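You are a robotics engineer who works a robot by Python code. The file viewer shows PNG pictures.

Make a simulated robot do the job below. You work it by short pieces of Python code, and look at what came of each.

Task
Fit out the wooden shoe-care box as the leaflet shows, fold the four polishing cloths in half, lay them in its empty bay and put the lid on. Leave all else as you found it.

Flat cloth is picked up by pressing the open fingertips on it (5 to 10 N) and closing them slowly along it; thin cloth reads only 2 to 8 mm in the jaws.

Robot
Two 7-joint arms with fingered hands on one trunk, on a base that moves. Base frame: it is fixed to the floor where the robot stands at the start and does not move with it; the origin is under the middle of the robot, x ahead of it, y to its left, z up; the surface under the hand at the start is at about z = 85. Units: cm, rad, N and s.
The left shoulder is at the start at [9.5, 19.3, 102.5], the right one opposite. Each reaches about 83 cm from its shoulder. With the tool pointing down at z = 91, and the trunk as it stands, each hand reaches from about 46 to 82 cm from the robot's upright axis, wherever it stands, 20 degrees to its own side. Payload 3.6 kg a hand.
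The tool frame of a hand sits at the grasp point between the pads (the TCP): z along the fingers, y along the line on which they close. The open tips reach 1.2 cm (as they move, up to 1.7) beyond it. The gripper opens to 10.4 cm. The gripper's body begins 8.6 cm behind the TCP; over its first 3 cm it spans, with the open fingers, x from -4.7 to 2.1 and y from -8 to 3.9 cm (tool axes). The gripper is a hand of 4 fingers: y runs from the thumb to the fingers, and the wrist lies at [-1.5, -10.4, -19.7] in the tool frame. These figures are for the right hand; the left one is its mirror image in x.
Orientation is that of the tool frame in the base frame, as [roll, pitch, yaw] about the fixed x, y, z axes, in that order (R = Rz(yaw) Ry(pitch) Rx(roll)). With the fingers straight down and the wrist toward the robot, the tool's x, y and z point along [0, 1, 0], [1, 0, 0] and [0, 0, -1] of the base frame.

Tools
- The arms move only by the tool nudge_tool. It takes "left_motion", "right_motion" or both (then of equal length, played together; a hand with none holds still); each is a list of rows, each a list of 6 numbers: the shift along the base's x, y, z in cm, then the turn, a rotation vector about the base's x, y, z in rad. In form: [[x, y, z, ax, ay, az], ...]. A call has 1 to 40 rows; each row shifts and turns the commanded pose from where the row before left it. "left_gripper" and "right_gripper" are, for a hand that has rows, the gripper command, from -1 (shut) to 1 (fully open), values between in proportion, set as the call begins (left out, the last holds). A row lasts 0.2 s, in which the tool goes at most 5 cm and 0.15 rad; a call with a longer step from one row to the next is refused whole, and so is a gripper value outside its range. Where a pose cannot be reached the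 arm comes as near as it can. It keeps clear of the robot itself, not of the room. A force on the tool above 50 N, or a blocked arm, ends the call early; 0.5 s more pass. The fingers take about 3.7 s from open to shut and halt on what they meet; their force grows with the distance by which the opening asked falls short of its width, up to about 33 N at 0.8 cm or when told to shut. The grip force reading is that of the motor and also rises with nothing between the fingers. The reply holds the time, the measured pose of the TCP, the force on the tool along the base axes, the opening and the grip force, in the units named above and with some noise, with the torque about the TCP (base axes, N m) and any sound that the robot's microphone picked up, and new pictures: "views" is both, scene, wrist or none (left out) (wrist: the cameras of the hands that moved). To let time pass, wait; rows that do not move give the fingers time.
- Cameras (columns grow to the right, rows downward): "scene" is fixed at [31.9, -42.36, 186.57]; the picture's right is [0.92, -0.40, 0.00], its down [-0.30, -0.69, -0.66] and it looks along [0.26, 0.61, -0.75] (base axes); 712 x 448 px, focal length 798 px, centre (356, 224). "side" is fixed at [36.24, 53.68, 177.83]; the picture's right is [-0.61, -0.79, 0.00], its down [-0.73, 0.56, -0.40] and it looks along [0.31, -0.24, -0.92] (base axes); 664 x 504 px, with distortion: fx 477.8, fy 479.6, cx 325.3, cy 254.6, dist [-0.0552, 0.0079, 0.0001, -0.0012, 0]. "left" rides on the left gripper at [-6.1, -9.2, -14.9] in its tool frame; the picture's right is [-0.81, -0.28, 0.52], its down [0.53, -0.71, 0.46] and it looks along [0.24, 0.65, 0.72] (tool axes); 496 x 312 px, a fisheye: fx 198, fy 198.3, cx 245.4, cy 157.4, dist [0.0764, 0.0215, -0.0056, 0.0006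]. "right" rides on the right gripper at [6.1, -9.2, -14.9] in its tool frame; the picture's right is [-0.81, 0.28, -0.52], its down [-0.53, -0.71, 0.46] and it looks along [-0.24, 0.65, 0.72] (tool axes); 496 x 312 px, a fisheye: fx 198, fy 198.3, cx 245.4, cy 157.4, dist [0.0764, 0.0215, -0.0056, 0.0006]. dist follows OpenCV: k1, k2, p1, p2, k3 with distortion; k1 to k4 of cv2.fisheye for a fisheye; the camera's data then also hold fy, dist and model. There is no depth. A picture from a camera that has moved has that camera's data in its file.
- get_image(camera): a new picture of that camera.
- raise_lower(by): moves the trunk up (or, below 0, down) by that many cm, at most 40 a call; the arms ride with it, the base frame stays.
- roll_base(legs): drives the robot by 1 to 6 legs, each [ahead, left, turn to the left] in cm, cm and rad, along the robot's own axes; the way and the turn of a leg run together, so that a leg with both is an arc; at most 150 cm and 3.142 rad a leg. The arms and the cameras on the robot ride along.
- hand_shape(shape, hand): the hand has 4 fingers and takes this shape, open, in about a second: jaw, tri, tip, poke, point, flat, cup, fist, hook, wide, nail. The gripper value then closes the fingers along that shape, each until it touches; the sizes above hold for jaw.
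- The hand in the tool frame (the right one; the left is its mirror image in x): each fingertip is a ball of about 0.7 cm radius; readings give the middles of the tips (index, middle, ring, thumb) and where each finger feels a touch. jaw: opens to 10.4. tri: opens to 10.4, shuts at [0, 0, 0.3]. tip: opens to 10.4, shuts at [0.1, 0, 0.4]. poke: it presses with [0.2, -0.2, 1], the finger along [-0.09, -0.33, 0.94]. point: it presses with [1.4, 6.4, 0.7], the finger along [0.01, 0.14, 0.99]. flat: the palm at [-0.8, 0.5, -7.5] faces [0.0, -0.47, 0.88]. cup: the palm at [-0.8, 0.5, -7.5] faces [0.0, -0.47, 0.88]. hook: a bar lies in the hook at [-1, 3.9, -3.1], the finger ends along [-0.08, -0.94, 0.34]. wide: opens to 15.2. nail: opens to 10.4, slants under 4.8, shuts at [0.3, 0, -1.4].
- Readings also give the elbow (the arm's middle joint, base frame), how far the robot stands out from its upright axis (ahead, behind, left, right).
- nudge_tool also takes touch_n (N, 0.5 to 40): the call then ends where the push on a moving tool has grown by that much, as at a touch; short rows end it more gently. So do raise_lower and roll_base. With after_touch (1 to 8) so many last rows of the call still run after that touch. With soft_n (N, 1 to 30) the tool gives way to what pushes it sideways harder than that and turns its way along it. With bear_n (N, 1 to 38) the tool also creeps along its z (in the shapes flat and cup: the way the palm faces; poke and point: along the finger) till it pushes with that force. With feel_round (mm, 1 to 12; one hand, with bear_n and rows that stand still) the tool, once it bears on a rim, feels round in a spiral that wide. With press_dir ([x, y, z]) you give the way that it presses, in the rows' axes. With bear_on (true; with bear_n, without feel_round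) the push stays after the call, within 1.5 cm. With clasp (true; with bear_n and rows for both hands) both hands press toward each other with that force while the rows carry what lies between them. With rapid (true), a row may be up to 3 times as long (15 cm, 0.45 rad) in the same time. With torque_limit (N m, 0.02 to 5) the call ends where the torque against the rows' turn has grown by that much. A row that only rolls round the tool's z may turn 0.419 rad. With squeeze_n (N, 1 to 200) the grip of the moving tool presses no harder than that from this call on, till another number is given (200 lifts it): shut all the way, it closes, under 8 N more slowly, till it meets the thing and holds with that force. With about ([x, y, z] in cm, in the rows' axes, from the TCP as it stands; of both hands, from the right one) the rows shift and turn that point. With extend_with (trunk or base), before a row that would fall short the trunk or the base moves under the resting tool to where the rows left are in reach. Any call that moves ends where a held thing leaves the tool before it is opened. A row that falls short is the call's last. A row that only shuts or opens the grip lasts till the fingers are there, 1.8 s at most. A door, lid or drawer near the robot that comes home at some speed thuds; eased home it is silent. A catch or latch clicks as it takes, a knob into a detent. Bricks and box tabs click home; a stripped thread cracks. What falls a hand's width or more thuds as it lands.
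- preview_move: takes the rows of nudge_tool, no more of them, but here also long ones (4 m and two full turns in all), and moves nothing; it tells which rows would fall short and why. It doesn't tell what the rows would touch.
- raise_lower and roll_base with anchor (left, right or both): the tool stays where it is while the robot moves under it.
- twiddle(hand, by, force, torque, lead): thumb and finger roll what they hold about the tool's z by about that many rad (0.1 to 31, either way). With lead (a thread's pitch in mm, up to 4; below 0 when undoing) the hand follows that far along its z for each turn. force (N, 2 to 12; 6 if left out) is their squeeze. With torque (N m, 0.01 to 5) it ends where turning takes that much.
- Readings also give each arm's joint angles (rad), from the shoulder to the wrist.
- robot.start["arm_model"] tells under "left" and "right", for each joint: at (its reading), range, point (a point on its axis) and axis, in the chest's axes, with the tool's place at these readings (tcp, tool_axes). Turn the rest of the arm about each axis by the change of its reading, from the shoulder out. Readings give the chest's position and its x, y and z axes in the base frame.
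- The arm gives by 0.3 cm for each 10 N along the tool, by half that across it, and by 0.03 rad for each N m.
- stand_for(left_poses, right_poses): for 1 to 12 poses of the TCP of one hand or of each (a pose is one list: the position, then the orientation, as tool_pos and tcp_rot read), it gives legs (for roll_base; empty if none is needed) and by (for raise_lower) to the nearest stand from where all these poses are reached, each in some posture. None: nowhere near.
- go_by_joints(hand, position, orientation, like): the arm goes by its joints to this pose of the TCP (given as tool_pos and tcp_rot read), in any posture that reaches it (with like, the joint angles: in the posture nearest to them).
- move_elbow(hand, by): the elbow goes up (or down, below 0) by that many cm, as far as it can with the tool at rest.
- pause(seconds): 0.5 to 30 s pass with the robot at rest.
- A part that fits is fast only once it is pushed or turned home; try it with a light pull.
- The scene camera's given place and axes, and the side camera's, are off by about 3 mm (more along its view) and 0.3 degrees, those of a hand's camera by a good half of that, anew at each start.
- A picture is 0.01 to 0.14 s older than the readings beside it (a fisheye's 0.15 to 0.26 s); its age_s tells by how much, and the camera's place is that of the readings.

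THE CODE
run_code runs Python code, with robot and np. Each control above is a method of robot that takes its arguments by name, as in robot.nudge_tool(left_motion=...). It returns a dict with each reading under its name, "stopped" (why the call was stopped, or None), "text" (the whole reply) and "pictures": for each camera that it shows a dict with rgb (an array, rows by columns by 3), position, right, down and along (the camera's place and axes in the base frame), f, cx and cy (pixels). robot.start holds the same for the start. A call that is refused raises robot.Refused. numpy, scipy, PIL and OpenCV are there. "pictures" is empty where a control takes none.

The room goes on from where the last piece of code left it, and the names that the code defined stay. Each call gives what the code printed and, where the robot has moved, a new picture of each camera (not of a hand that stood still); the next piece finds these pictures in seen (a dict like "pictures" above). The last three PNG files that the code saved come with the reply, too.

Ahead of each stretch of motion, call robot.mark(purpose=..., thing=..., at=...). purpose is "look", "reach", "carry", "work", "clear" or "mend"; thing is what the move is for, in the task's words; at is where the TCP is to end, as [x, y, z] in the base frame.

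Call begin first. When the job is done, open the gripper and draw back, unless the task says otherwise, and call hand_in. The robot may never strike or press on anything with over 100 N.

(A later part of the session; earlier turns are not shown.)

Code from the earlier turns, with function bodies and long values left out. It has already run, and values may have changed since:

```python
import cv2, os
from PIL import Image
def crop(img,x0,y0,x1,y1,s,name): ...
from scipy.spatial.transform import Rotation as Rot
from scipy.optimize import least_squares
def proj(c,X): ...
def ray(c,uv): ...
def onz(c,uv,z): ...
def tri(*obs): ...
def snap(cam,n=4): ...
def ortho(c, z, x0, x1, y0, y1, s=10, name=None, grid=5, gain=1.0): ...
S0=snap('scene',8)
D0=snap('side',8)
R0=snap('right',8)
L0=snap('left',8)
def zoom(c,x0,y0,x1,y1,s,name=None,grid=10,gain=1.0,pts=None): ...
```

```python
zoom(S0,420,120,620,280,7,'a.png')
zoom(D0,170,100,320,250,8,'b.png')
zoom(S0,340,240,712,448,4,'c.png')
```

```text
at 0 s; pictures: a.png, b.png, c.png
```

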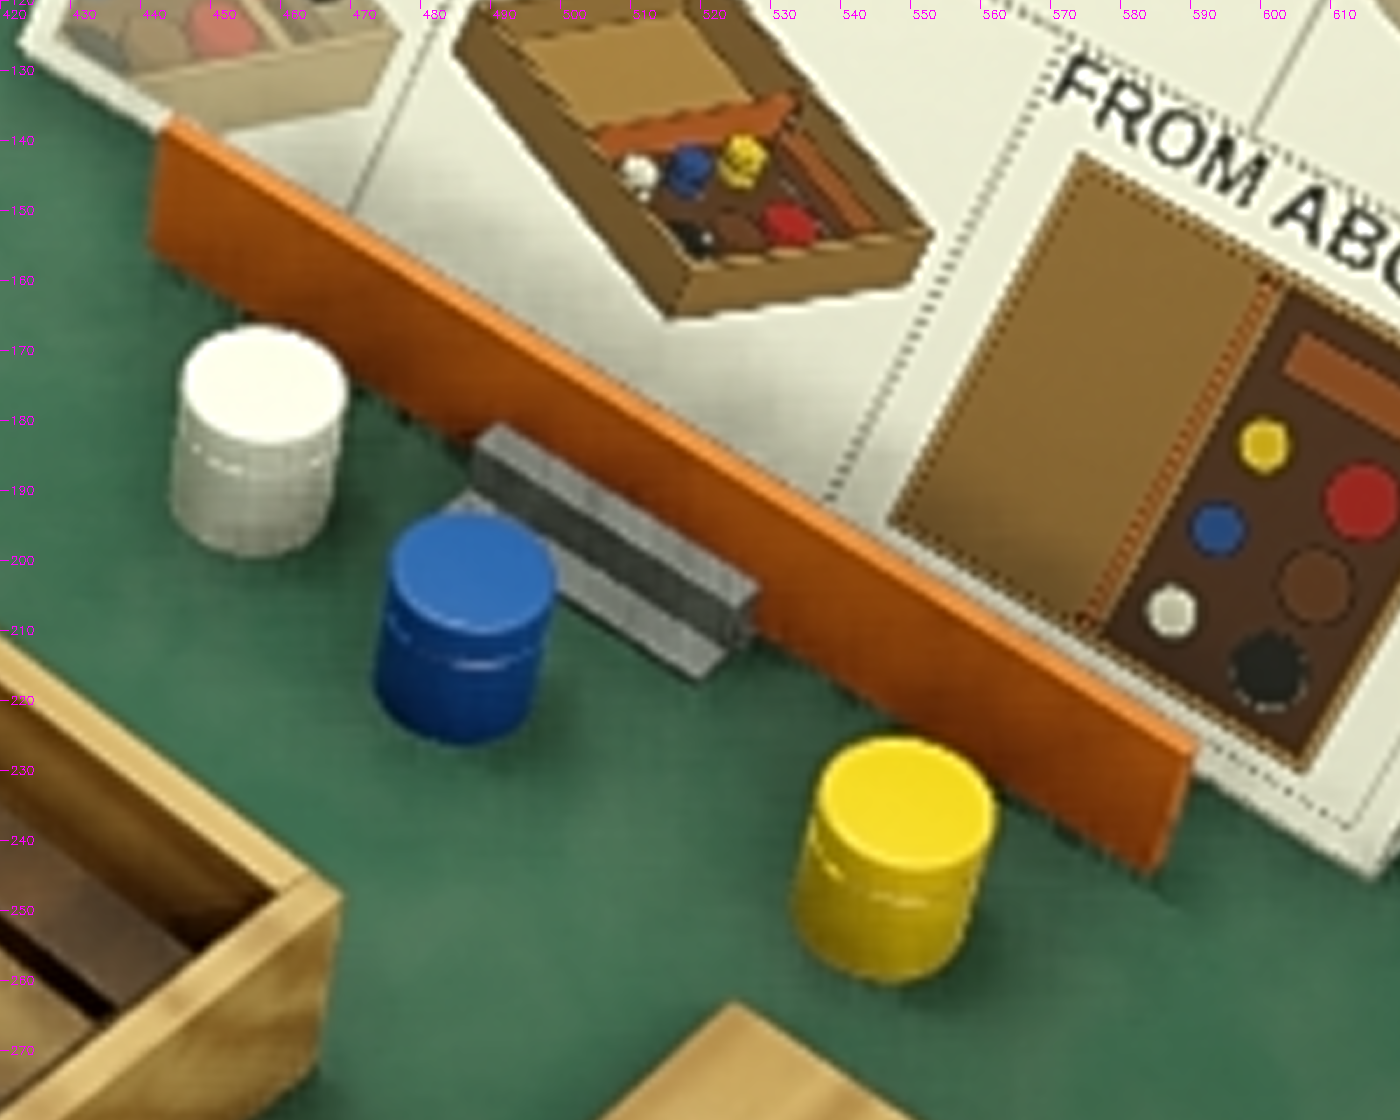

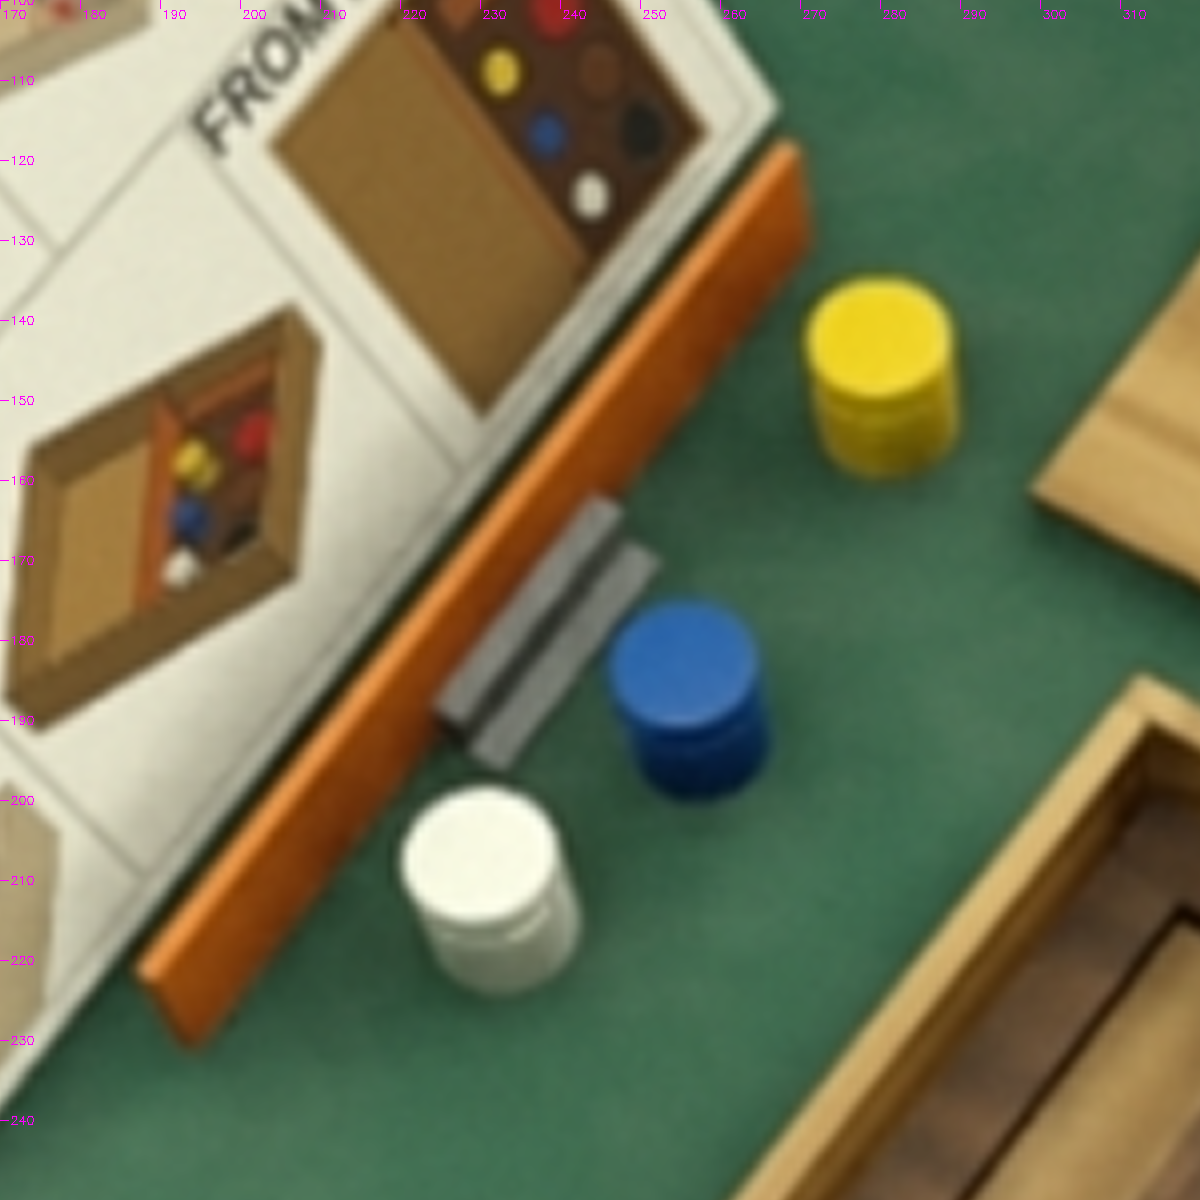

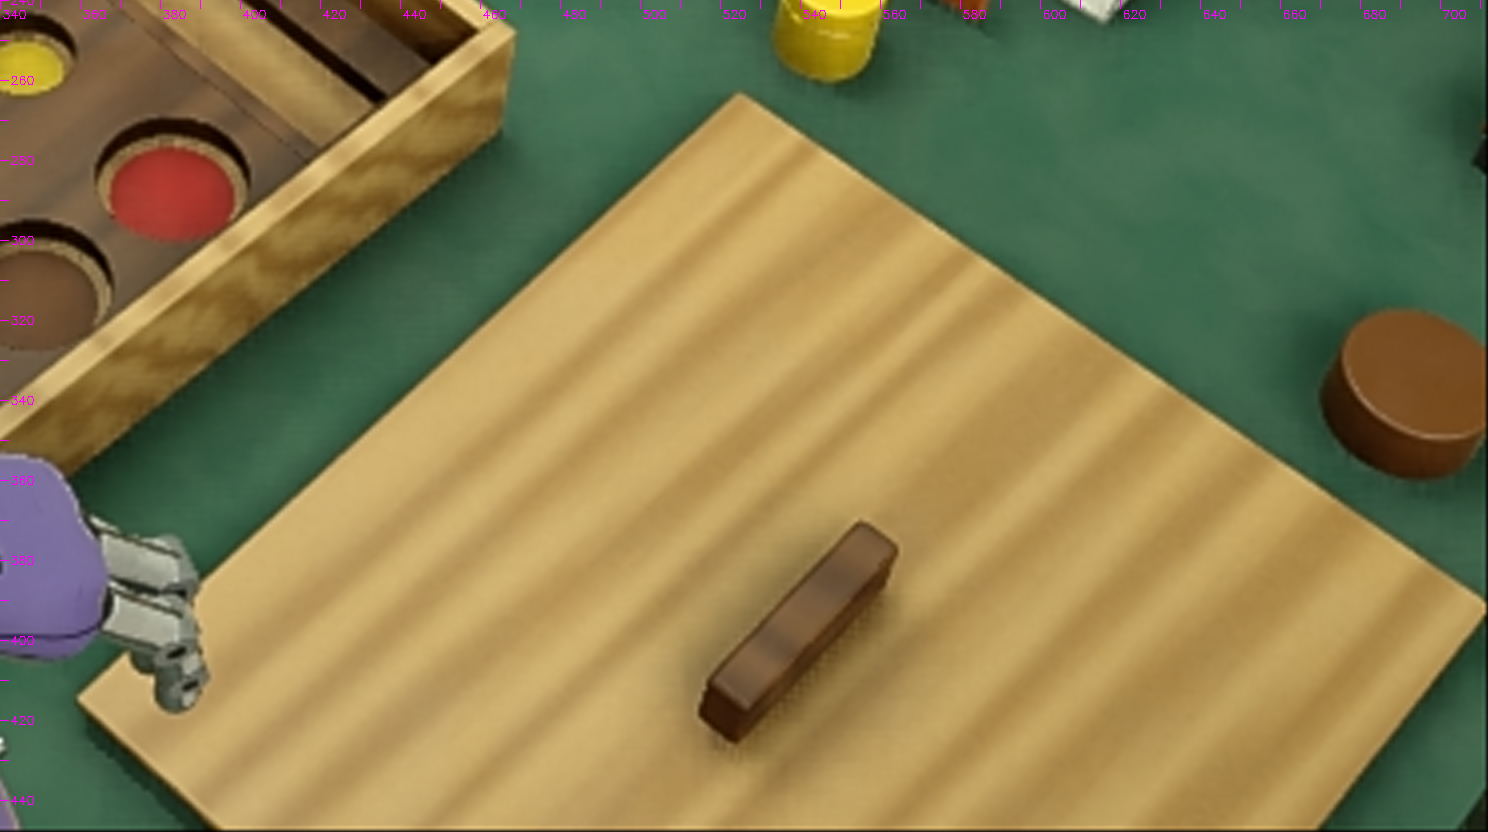

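```python
obs={
'S':dict(BFL=(309.5,128),BFR=(469,247.7),BNL=(153.5,222.75),BFRb=(465.4,272.6),BNLb=(160.5,248.75),rc=(259.75,146),yc=(249.75,156),hy=(346,253.5),hb=(311.25,278.4),hw=(274.6,304.6),hr=(383.1,285),hn=(348.5,311.25),hk=(311.5,339.3),pFL=(379.25,219),lFL=(525,263.25),lNL=(359.25,414.5),jw=(457.7,174.9),jb=(487.4,201.9),jy=(549.4,234.7),leafR=(616.4,245.4),leafL=(422.6,126.4),dL=(444.3,137.3),dR=(590.1,227),dy=(346,256.9),db=(311.5,282.2),dr=(383,288.5)),
'D':dict(BFR=(312.75,184.25),BNR=(452.5,264),BFL=(198.25,333),BNL=(350,438),rc=(204,391.75),yc=(219.25,396),hy=(324,277.4),hb=(355,296.25),hw=(387.25,315.75),hr=(346.5,244.9),hn=(377.1,262.6),hk=(409,281.25),pFR=(317.75,213.25),pFL=(282.25,260.5),lFL=(299,161.25),lNL=(450.5,240),jy=(279.9,142.1),jb=(255.5,182.9),jw=(230,206.6),leafR=(267.5,113.1),leafL=(159.5,251.5),dL=(188.1,221.5),dR=(268.75,117.9),dy=(323.75,279.25),db=(354.5,298),dr=(346,246.75)),
'R':dict(BFR=(192,33.6),BNR=(146.2,165.8),BNRb=(142.4,184),lFL=(210,46.2),lNL=(193.8,176.4),hy=(98.6,54.6),hb=(78.2,80.1),hw=(54.6,115.2),hr=(141.9,69.2),hn=(127.6,95.5),pFL=(111.3,29.1),pFR=(168.2,50.7),jb=(177.1,14),jy=(217.1,29.6),leafR=(234.5,37.8)),
'L':dict(BNL=(238.6,188.4),BNR=(373,35.2),BNLb=(256.8,199.4),BNRb=(376,60),lNL=(380,36),leafL=(192.4,90),jw=(224.6,55.4),jb=(241.2,40.6),hy=(268,76),hb=(288.6,82),dL=(202.6,67.4),dR=(257,15.4))}
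cams0=dict(S=S0,D=D0,R=R0,L=L0)
def adj(c,p):
    c=dict(c); Rm=Rot.from_rotvec(p[3:6]).as_matrix()
    c['position']=np.asarray(c['position'])+p[:3]
    for k in('right','down','along'): c[k]=Rm@np.asarray(c[k])
    return c
names=sorted({n for o in obs.values() for n in o if sum(n in q for q in obs.values())>1})
X0=np.array([tri(*[(cams0[k],obs[k][n]) for k in obs if n in obs[k]])[0] for n in names])
ck=list(obs)
def res(p):
    r=[];X=p[24:].reshape(-1,3)
    for i,k in enumerate(ck):
        q=p[6*i:6*i+6]; c=adj(cams0[k],q); f=1 if k in 'SD' else .6
        r+=list(q[:3]/(.3*f))+list(q[3:]/(.0052*f))
        for j,n in enumerate(names):
            if n in obs[k]: r+=list((proj(c,X[j])-obs[k][n])/.45)
    return np.array(r)
s=least_squares(res,np.r_[np.zeros(24),X0.ravel()],loss='soft_l1')
np.set_printoptions(precision=2,suppress=True,linewidth=160)
CP={k:s.x[6*i:6*i+6] for i,k in enumerate(ck)}
for k in ck: print(k,CP[k][:3],np.degrees(CP[k][3:]))
PT={n:s.x[24:].reshape(-1,3)[j] for j,n in enumerate(names)}
for n in names: print(n,PT[n],[ (k,(proj(adj(cams0[k],CP[k]),PT[n])-obs[k][n]).round(1).tolist()) for k in ck if n in obs[k]])
```

```text
S [ 0.01 -0.08  0.05] [ 0.04 -0.13 -0.04]
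D [ 0.09 -0.   -0.11] [0.06 0.19 0.26]
R [0.11 0.16 0.03] [ 0.01  0.08 -0.18]
L [-0.18 -0.1  -0.01] [-0.04 -0.16 -0.  ]
BFL [67.36 59.41 91.28] [('S', [-0.0, 0.0]), ('D', [-0.0, -0.0])]
BFR [80.05 23.58 91.2 ] [('S', [0.0, 0.1]), ('D', [0.0, -0.2]), ('R', [-0.3, -0.1])]
BNL [36.2  48.36 91.03] [('S', [-0.3, 0.3]), ('D', [-0.1, -0.2]), ('L', [-0.2, -0.0])]
BNLb [36.23 48.24 84.87] [('S', [0.1, -0.6]), ('L', [0.7, 0.2])]
BNR [48.98 12.55 91.13] [('D', [-0.1, 0.0]), ('R', [0.0, -0.1]), ('L', [0.3, 0.0])]
BNRb [49.09 12.48 84.95] [('R', [0.0, -0.1]), ('L', [0.1, 0.0])]
dL [89.17 48.94 89.9 ] [('S', [0.0, 0.0]), ('D', [0.1, -0.0]), ('L', [-0.2, 0.1])]
dR [100.93  20.66  89.72] [('S', [0.1, -0.0]), ('D', [-0.0, 0.4]), ('L', [0.0, -0.4])]
db [56.36 30.91 85.93] [('S', [0.0, -0.0]), ('D', [0.0, 0.0])]
dr [66.24 25.3  85.89] [('S', [0.0, -0.0]), ('D', [0.0, 0.0])]
dy [63.33 33.43 86.01] [('S', [-0.2, 0.1]), ('D', [-0.1, -0.2])]
hb [56.34 30.84 87.01] [('S', [0.1, -0.0]), ('D', [0.2, -0.0]), ('R', [-0.0, -0.1]), ('L', [-0.0, 0.2])]
hk [52.2  20.22 87.05] [('S', [-0.0, 0.0]), ('D', [-0.0, -0.0])]
hn [59.24 22.75 87.  ] [('S', [-0.0, -0.2]), ('D', [0.0, 0.0]), ('R', [0.1, 0.2])]
hr [66.2  25.24 86.93] [('S', [0.1, -0.2]), ('D', [0.1, -0.2]), ('R', [-0.2, 0.2])]
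hw [49.35 28.33 86.98] [('S', [0.2, 0.2]), ('D', [0.1, 0.2]), ('R', [-0.1, -0.2])]
hy [63.35 33.37 86.95] [('S', [0.0, 0.0]), ('D', [-0.2, -0.2]), ('R', [-0.3, -0.0]), ('L', [0.4, -0.1])]
jb [88.72 32.52 89.23] [('S', [0.0, -0.1]), ('D', [0.2, 0.1]), ('R', [0.3, 0.0]), ('L', [-0.3, 0.3])]
jw [87.18 40.08 89.24] [('S', [0.1, 0.2]), ('D', [-0.0, 0.1]), ('L', [-0.4, -0.2])]
jy [94.31 22.25 89.17] [('S', [-0.0, -0.0]), ('D', [-0.1, 0.1]), ('R', [0.2, 0.0])]
lFL [89.37 20.69 86.06] [('S', [0.0, -0.1]), ('D', [0.0, 0.0]), ('R', [0.0, 0.1])]
lNL [53.94  6.64 86.03] [('S', [-0.1, 0.3]), ('D', [0.2, 0.1]), ('R', [0.1, -0.2]), ('L', [-0.7, 0.0])]
leafL [89.29 57.27 85.68] [('S', [-0.1, 0.1]), ('D', [-0.2, 0.1]), ('L', [0.2, -0.8])]
leafR [105.66  18.37  85.35] [('S', [-0.1, -0.0]), ('D', [-0.1, -0.1]), ('R', [0.2, 0.2])]
pFL [71.36 37.98 87.07] [('S', [-0.0, -0.1]), ('D', [0.0, 0.0]), ('R', [0.1, 0.1])]
pFR [75.77 25.57 86.87] [('D', [-0.0, 0.0]), ('R', [0.0, -0.0])]
rc [59.27 64.88 85.22] [('S', [-0.2, 0.1]), ('D', [-0.1, -0.2])]
yc [56.77 62.98 85.31] [('S', [0.2, -0.1]), ('D', [0.1, 0.2])]
at 0 s; pictures: none, as the robot has not moved
```

```python
S=adj(S0,CP['S']);D=adj(D0,CP['D']);Rr=adj(R0,CP['R']);Ll=adj(L0,CP['L'])
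TH=np.radians(19.53); O=np.array([58.15,35.98,0])
def Rz(a): return Rot.from_rotvec([0,0,a]).as_matrix()
def W(p): return np.asarray(p,float)@Rz(TH).T+O     # box axes -> base
def B(p): return (np.asarray(p,float)-O)@Rz(TH)     # base -> box axes
for n in names: print(n,B(PT[n]))
print('robot',B([0.25,0.15,0]))
def orthoB(c,z,u0,u1,v0,v1,s=10,name=None,grid=5,gain=1.0,al=.2):
    us=u1-(np.arange(int((u1-u0)*s)))/s; vs=v1-(np.arange(int((v1-v0)*s)))/s
    X,Y=np.meshgrid(us,vs,indexing='ij')
    uv=proj(c,W(np.stack([X,Y,np.full_like(X,z)],-1))).astype(np.float32)
    im=cv2.remap(c['rgb'],uv[...,0],uv[...,1],cv2.INTER_CUBIC)
    if gain!=1: im=np.clip(255*(im/255.)**(1/gain),0,255).astype(np.uint8)
    if grid:
        ov=im.copy()
        for x in np.arange(np.ceil(u0/grid)*grid,u1,grid):
            r=int(round((u1-x)*s)); cv2.line(ov,(0,r),(ov.shape[1],r),(255,255,255),1)
        for y in np.arange(np.ceil(v0/grid)*grid,v1,grid):
            q=int(round((v1-y)*s)); cv2.line(ov,(q,0),(q,ov.shape[0]),(255,255,255),1)
        im=cv2.addWeighted(im,1-al,ov,al,0)
        for x in np.arange(np.ceil(u0/grid)*grid,u1,grid): cv2.putText(im,'%g'%x,(2,int(round((u1-x)*s))-2),0,.4,(255,0,255),1)
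        for y in np.arange(np.ceil(v0/grid)*grid,v1,grid): cv2.putText(im,'%g'%y,(int(round((v1-y)*s))+2,12),0,.4,(255,0,255),1)
    if name: Image.fromarray(im).save(name)
    return im
def sheet(ims,name,cols=None):
    cols=cols or len(ims); H=max(i.shape[0] for i in ims); Wd=max(i.shape[1] for i in ims)
    rows=(len(ims)+cols-1)//cols; o=np.zeros((rows*(H+4),cols*(Wd+4),3),np.uint8)
    for k,i in enumerate(ims): o[(k//cols)*(H+4):(k//cols)*(H+4)+i.shape[0],(k%cols)*(Wd+4):(k%cols)*(Wd+4)+i.shape[1]]=i
    Image.fromarray(o).save(name)
sheet([zoom(S0,357,178,387,216,16,grid=5,gain=1.6),zoom(D0,250,252,280,284,16,grid=5,gain=1.6),zoom(R0,85,0,115,34,16,grid=5,gain=1.6),zoom(S0,216,274,246,304,16,grid=5,gain=1.6),zoom(D0,378,336,408,366,16,grid=5,gain=1.6),zoom(L0,216,66,246,96,16,grid=5,gain=1.6)],'a.png',3)
orthoB(D,87,-20,20,-22,22,25,'b.png',grid=2)
orthoB(D,85,-25,60,-70,60,10,'c.png')
```

```text
BFL [16.51 19.   91.28]
BFR [ 16.49 -19.    91.2 ]
BNL [-16.55  19.01  91.03]
BNLb [-16.56  18.88  84.87]
BNR [-16.47 -19.02  91.13]
BNRb [-16.39 -19.12  84.95]
dL [33.57  1.85 89.9 ]
dR [ 35.2  -28.74  89.72]
db [-3.39 -4.18 85.93]
dr [  4.05 -12.77  85.89]
dy [ 4.03 -4.14 86.01]
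hb [-3.42 -4.24 87.01]
hk [-10.88 -12.87  87.05]
hn [ -3.4  -12.83  87.  ]
hr [  4.   -12.81  86.93]
hw [-10.85  -4.27  86.98]
hy [ 4.03 -4.19 86.95]
jb [ 27.66 -13.48  89.23]
jw [28.73 -5.84 89.24]
jy [ 29.49 -25.03  89.17]
lFL [ 24.31 -24.84  86.06]
lNL [-13.77 -26.24  86.03]
leafL [36.46  9.66 85.68]
leafR [ 38.89 -32.48  85.35]
pFL [13.12 -2.53 87.07]
pFR [ 13.12 -15.7   86.87]
rc [10.72 26.86 85.22]
yc [ 7.73 25.9  85.31]
robot [-66.55 -14.41   0.  ]
at 0 s; pictures: a.png, b.png, c.png
```

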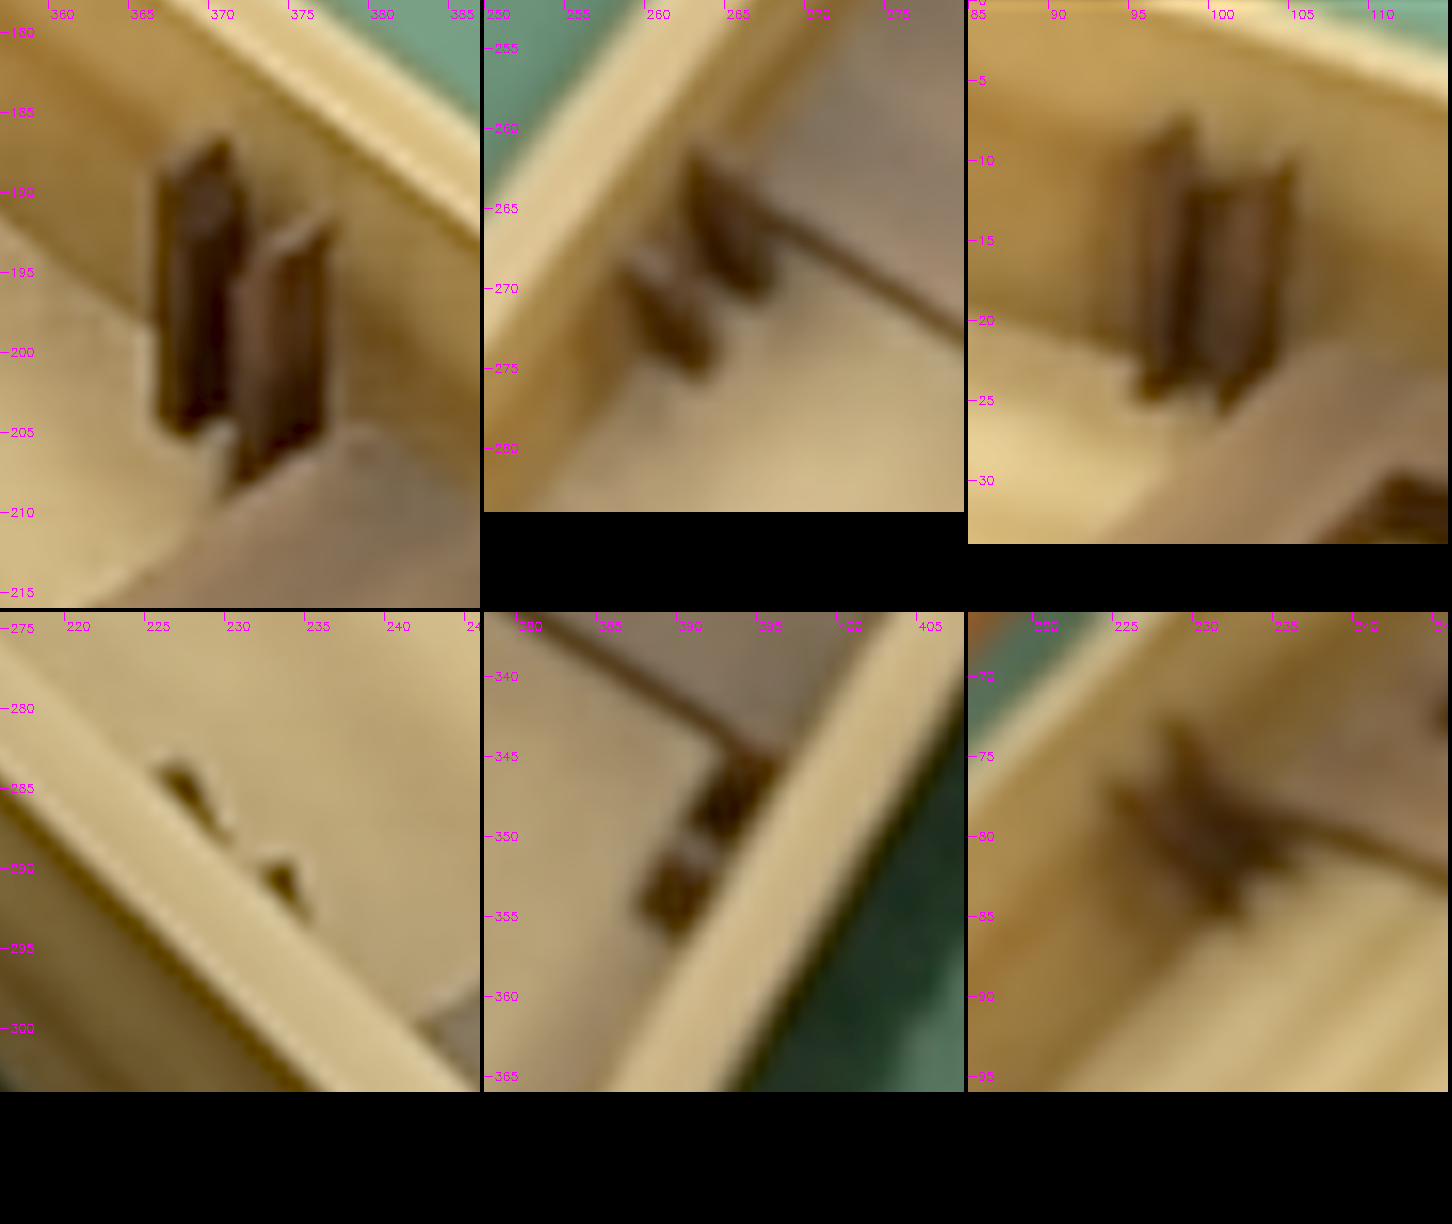

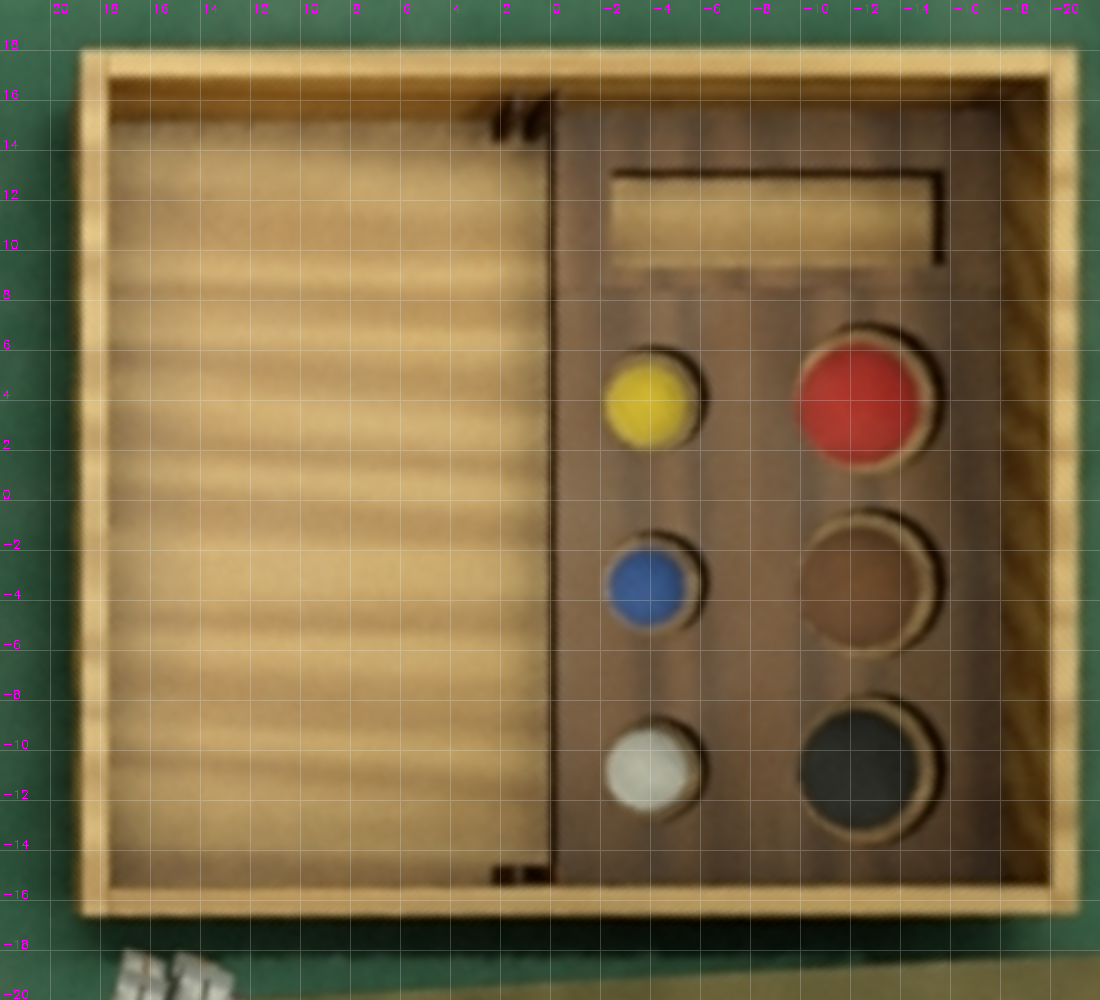

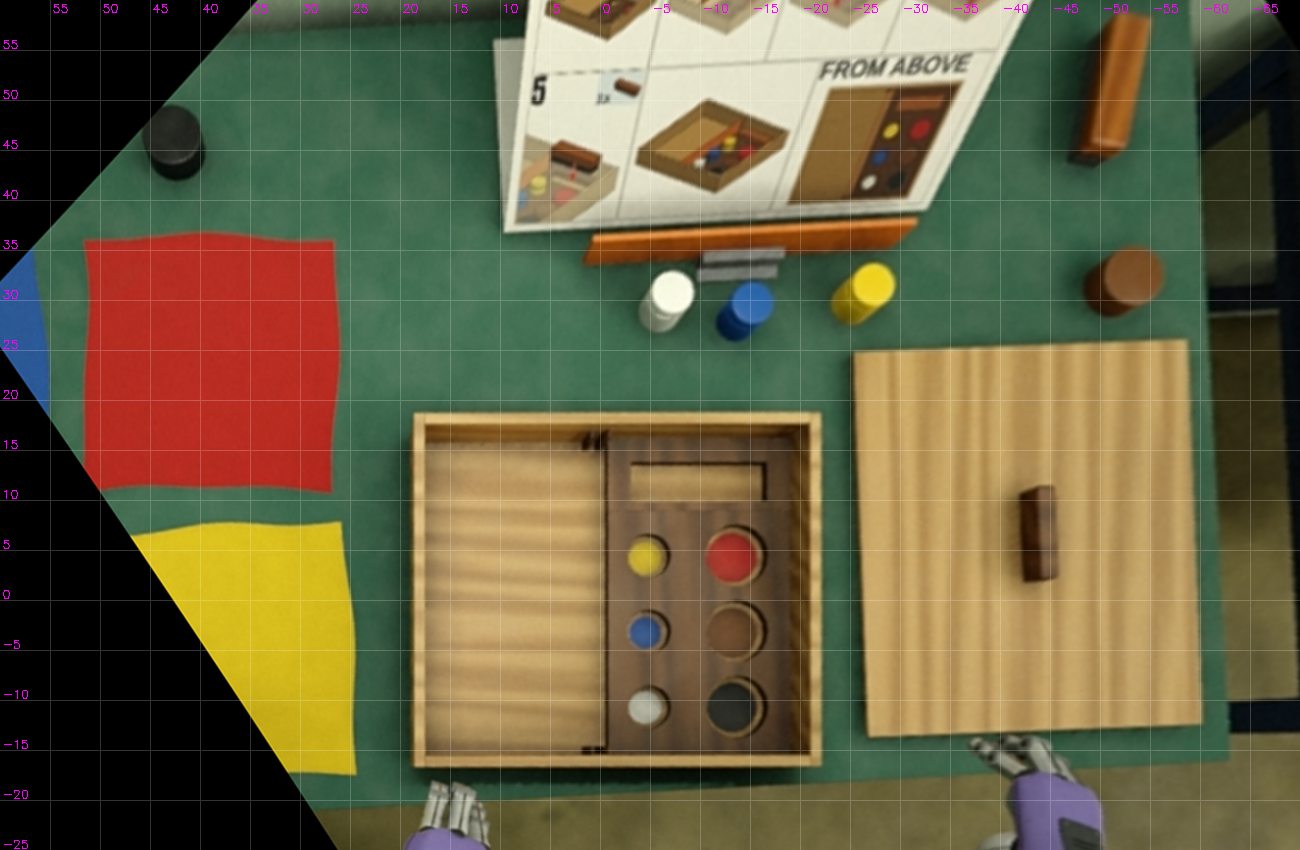

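```python
def planeB(c,p0,ex,ey,a0,a1,b0,b1,s,grid=1,gain=1.,al=.25,name=None):
    # picture right = ex (from a0 to a1), up = ey (b0..b1), in box axes
    sa=np.sign(a1-a0)
    A=a0+sa*np.arange(int(abs(a1-a0)*s))/s; Bv=b1-np.arange(int((b1-b0)*s))/s
    Bb,Aa=np.meshgrid(Bv,A,indexing='ij')
    X=np.asarray(p0,float)+Aa[...,None]*np.asarray(ex,float)+Bb[...,None]*np.asarray(ey,float)
    uv=proj(c,W(X)).astype(np.float32); im=cv2.remap(c['rgb'],uv[...,0],uv[...,1],cv2.INTER_CUBIC)
    if gain!=1: im=np.clip(255*(im/255.)**(1/gain),0,255).astype(np.uint8)
    ov=im.copy()
    ga=np.arange(np.ceil(min(a0,a1)/grid)*grid,max(a0,a1),grid); gb=np.arange(np.ceil(b0/grid)*grid,b1,grid)
    for a in ga: q=int(round(abs(a-a0)*s)); cv2.line(ov,(q,0),(q,ov.shape[0]),(255,255,255),1)
    for b in gb: q=int(round((b1-b)*s)); cv2.line(ov,(0,q),(ov.shape[1],q),(255,255,255),1)
    im=cv2.addWeighted(im,1-al,ov,al,0)
    for a in ga: cv2.putText(im,'%g'%a,(int(round(abs(a-a0)*s))+2,12),0,.4,(255,0,255),1)
    for b in gb: cv2.putText(im,'%g'%b,(2,int(round((b1-b)*s))-2),0,.4,(255,0,255),1)
    if name: Image.fromarray(im).save(name)
    return im
sheet([planeB(c,[u,0,0],[0,1,0],[0,0,1],4,-2,85,92,60,gain=1.6) for u in (14.5,15.5) for c in (S,Rr,D,Ll)],'a.png',4)
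sheet([orthoB(c,z,u-2,u+2,-2,4,60,grid=1,gain=1.6) for u in (15,-15) for z in (86,89.5) for c in (S,D)],'b.png',4)
sheet([planeB(c,[0,0,0],[1,0,0],[0,0,1],0,1,0,1,1) for c in (S,)],'c.png')
a=np.radians(3.05)
sheet([planeB(c,[34.1,-13.45,0],[-np.sin(a),np.cos(a),0],[0,0,1],18,-18,83,92,38,gain=1.3) for c in (S,D,Rr)],'c.png',1)
```

```text
at 0 s; pictures: a.png, b.png, c.png
```

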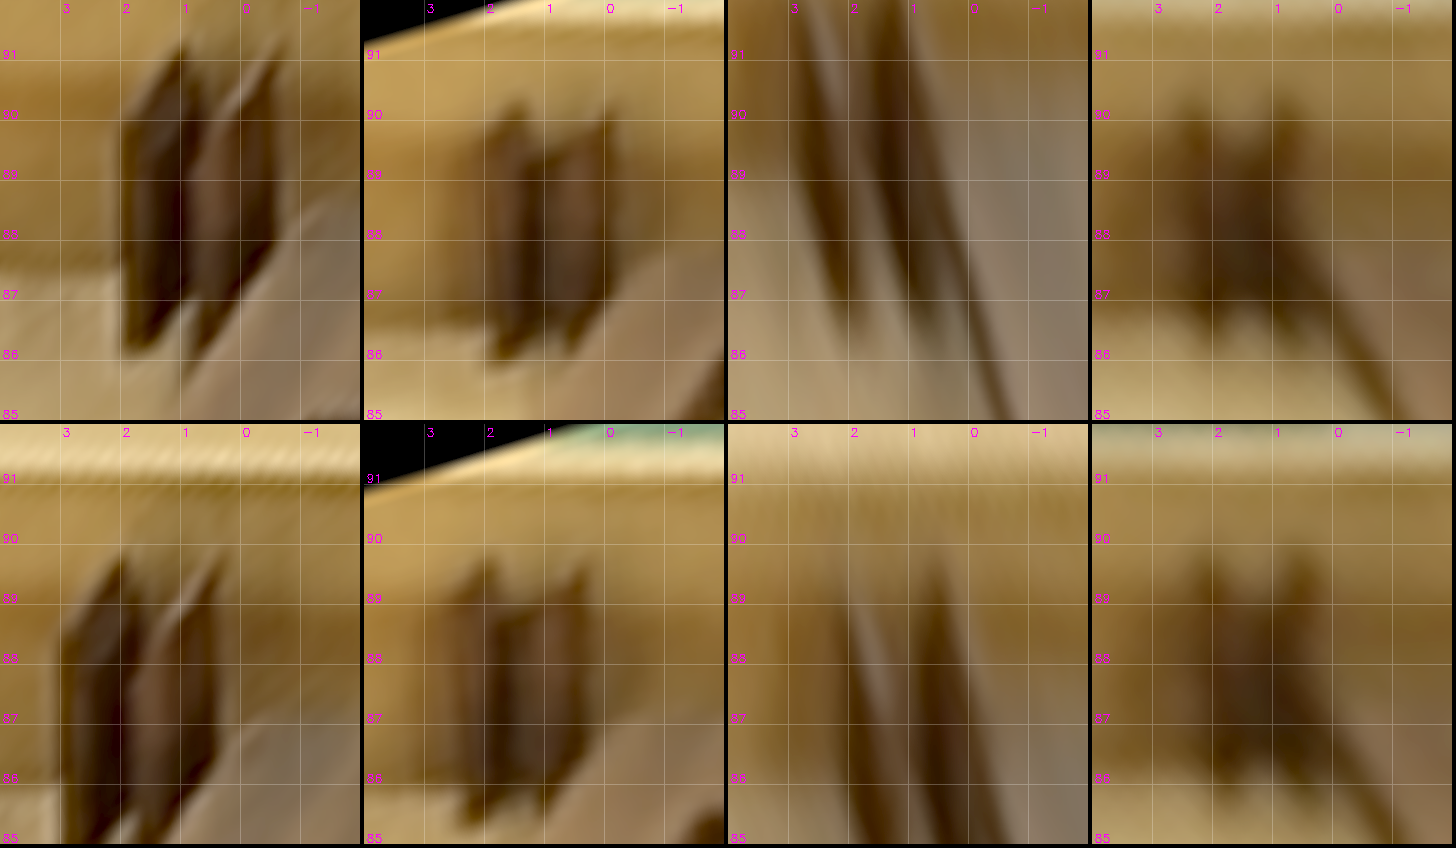

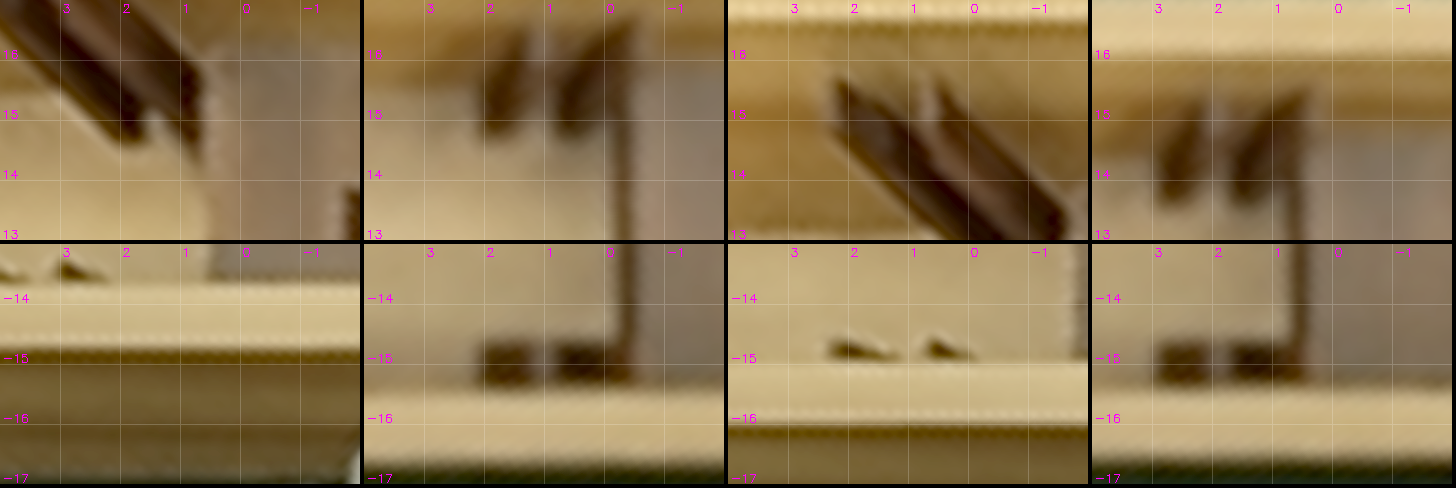

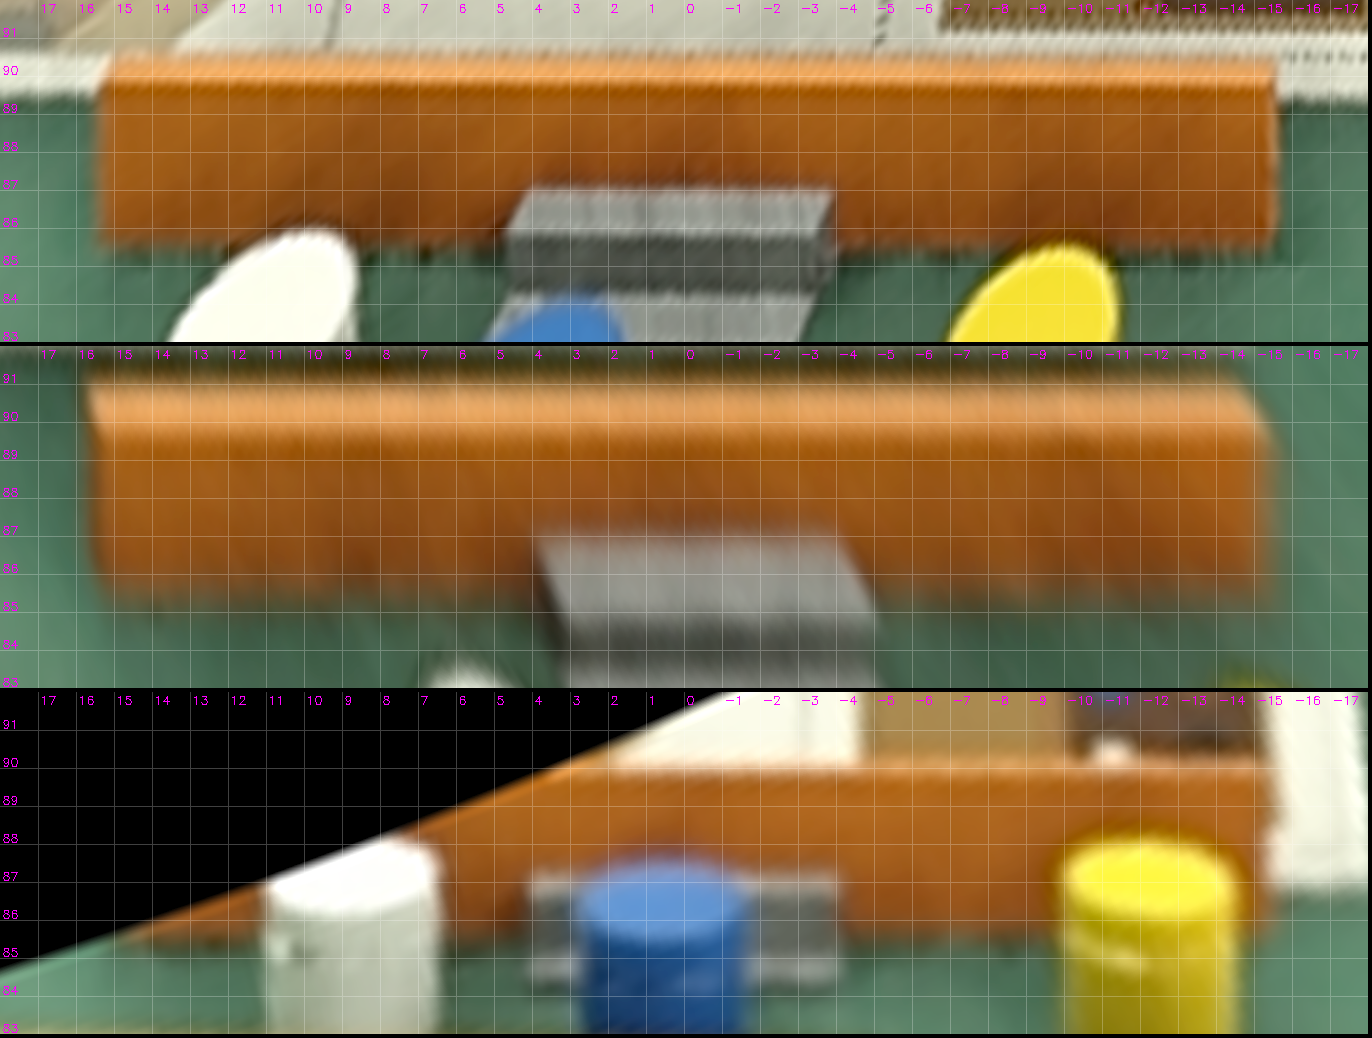

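```python
AM=robot.start['arm_model']
ST=robot.start
def fk(h,q,full=False):
    m=AM[h]; R=np.eye(3); t=np.zeros(3); pts=[];axs=[]
    for i in range(7):
        a=R@np.array(m['axis'][i]); a/=np.linalg.norm(a); p=R@np.array(m['point'][i])+t
        pts.append(p);axs.append(a)
        Ri=Rot.from_rotvec(a*(q[i]-m['at'][i])).as_matrix()
        R=Ri@R; t=Ri@(t-p)+p
    P=R@np.array(m['tcp'])+t; Rt=R@np.array(m['tool_axes']).T
    return (P,Rt,np.array(pts),np.array(axs)) if full else (P,Rt)
def chest(st): return np.array(st['chest position']),np.array(st['chest axes']).T
cp,cR=chest(ST)
for h in('left','right'):
    P,Rt,pts,_=fk(h,ST[h+'_joint angles'],True); print(h,cR@P+cp,Rot.from_matrix(cR@Rt).as_euler('xyz'),'\n',pts@cR.T+cp)
def ori(psi,tilt=0,side=0):
    # psi: heading of the tool's y in box axes (deg); tilt>0: fingers lean forward (along y); side: about y
    R=Rz(TH+np.radians(psi))@np.array([[0,1,0],[1,0,0],[0,0,-1.]])
    return R@Rot.from_rotvec([-np.radians(tilt),0,0]).as_matrix()@Rot.from_rotvec([0,np.radians(side),0]).as_matrix()
def pose6(p,R): return [float(x) for x in list(W(p))+list(Rot.from_matrix(R).as_euler('xyz'))]
def sf(l=None,r=None):
    kw={}
    if l: kw['left_poses']=l
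    if r: kw['right_poses']=r
    o=robot.stand_for(**kw); print(o['text']); return o
o=sf(r=[pose6([34.4,-13.4,88.8],ori(3))])
print(o)
sf(r=[pose6([34.4,-13.4,88.8],ori(3)),pose6([0,1.3,89.5],ori(90))])
sf(l=[pose6([34.4,-13.4,88.8],ori(3)),pose6([0,1.3,89.5],ori(-90))])
sf(r=[pose6([34.4,-13.4,88.8],ori(3)),pose6([0,1.3,89.5],ori(90)),pose6([-10.85,-4.2,89],ori(70)),pose6([29.5,-25,88],ori(30))]);
```

```text
left [ 28.74  43.6  100.06] [ 3.14 -0.    1.57] 
 [[  9.55  12.46 102.55]
 [  9.55  19.26 102.55]
 [  5.74  27.63 100.8 ]
 [ -1.53  48.34  98.84]
 [  4.8   49.19 106.1 ]
 [ 18.23  45.06 119.75]
 [ 21.55  45.07 115.37]]
right [48.14  2.77 97.81] [-3.14 -0.    1.57] 
 [[  9.55 -12.46 102.55]
 [  9.55 -19.26 102.55]
 [ 17.7  -22.54 105.76]
 [ 37.55 -27.49 113.95]
 [ 39.41 -18.2  115.91]
 [ 37.71   1.24 117.53]
 [ 41.01   1.26 113.14]]
legs: [[30.0, 22.5, 0.0], [0.0, 0.0, 0.262]]
by: 0.0
{'stopped': None, 'text': 'legs: [[30.0, 22.5, 0.0], [0.0, 0.0, 0.262]]\nby: 0.0', 'legs': [[30.0, 22.5, 0.0], [0.0, 0.0, 0.262]], 'by': 0.0, 'pictures': {}}
legs: [[30.0, 22.5, 0.0], [0.0, 0.0, 0.262]]
by: 0.0
legs: [[30.0, 0.0, 0.0]]
by: 0.0
legs: [[37.5, -7.5, 0.0], [0.0, 0.0, 1.047]]
by: 0.0
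at 0 s; pictures: scene, side
```

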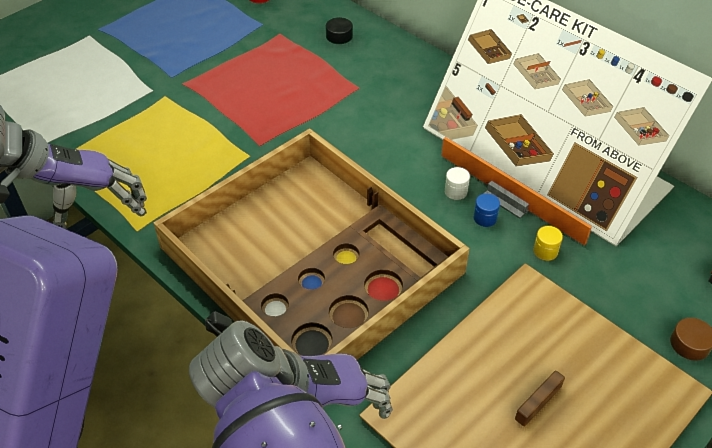

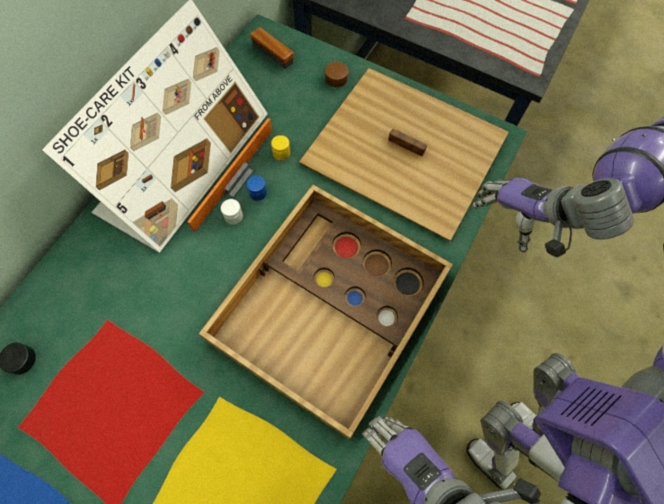

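```python
from scipy.spatial.transform import Slerp
def cur(h,st=None):
    st=st or ST
    return np.array(st[h+'_tool_pos']),Rot.from_euler('xyz',st[h+'_tcp_rot']).as_matrix()
def rel(stand):
    # map base-frame poses as seen from a planned stand (u,v,heading deg in box axes) to the present stand
    x,y,hd=ST['robot x, y, heading']; P=W([stand[0],stand[1],0]); a=TH+np.radians(stand[2])
    M=Rz(hd-a)
    return lambda p,R:(M@(p-P)+np.array([x,y,0]),M@R)
def legrows(p,R,wps):
    rows=[]
    for q,Q in wps:
        rows.append([float(x) for x in list(q-p)+list(Rot.from_matrix(Q@R.T).as_rotvec())]); p,R=q,Q
    return rows
def prev(h,wps,stand=None,start=None):
    f=rel(stand) if stand is not None else (lambda p,R:(p,R))
    p,R=start or cur(h)
    o=robot.preview_move(**{h+'_motion':legrows(p,R,[f(W(q),Q) for q,Q in wps])}); print(o['text']); return o
o=prev('right',[([34.4,-13.4,97],ori(3)),([34.4,-13.4,88.8],ori(3)),([34.4,-13.4,97],ori(3)),([0,1.3,97],ori(90)),([0,1.3,89],ori(90))],stand=(-42,-3,3))
print(o)
o=prev('right',[([28.7,-5.8,97],ori(45)),([28.7,-5.8,88],ori(45)),([-10.85,-4.2,97],ori(60)),([-10.85,-4.2,89],ori(60))],stand=(-42,-3,3))
sheet([zoom(D0,440,330,664,504,4),zoom(L0,330,100,496,312,3.3,gain=1.4)],'a.png')
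sheet([zoom(S0,0,90,180,250,4.5),zoom(D0,460,120,664,280,4.5)],'b.png')
```

```text
every row is in reach
right fingertips at the last pose, as now bent (base frame): [[42.1, 8.0, 88.7], [43.8, 8.0, 88.6], [45.5, 7.9, 89.0], [42.1, -3.7, 88.8]]
{'stopped': None, 'text': 'every row is in reach\nright fingertips at the last pose, as now bent (base frame): [[42.1, 8.0, 88.7], [43.8, 8.0, 88.6], [45.5, 7.9, 89.0], [42.1, -3.7, 88.8]]', 'every row is in reach': '', 'right fingertips at the last pose, as now bent (base frame)': [[42.1, 8.0, 88.7], [43.8, 8.0, 88.6], [45.5, 7.9, 89.0], [42.1, -3.7, 88.8]], 'pictures': {}}
right hand would fall short: row 3, 4 (row 3: joint 4 at its end (1 is at the shoulder); short by 1.2 cm and 0.0 rad; the last pose is in reach with the trunk moved by -15.0 cm; with extend_with the robot looks for a place from which the rows are in reach)
right fingertips at the last pose, as now bent (base frame): [[34.0, 2.5, 88.7], [35.4, 1.6, 88.6], [36.9, 0.7, 89.0], [28.1, -7.7, 88.8]]
at 0 s; pictures: scene, side, a.png, b.png
```

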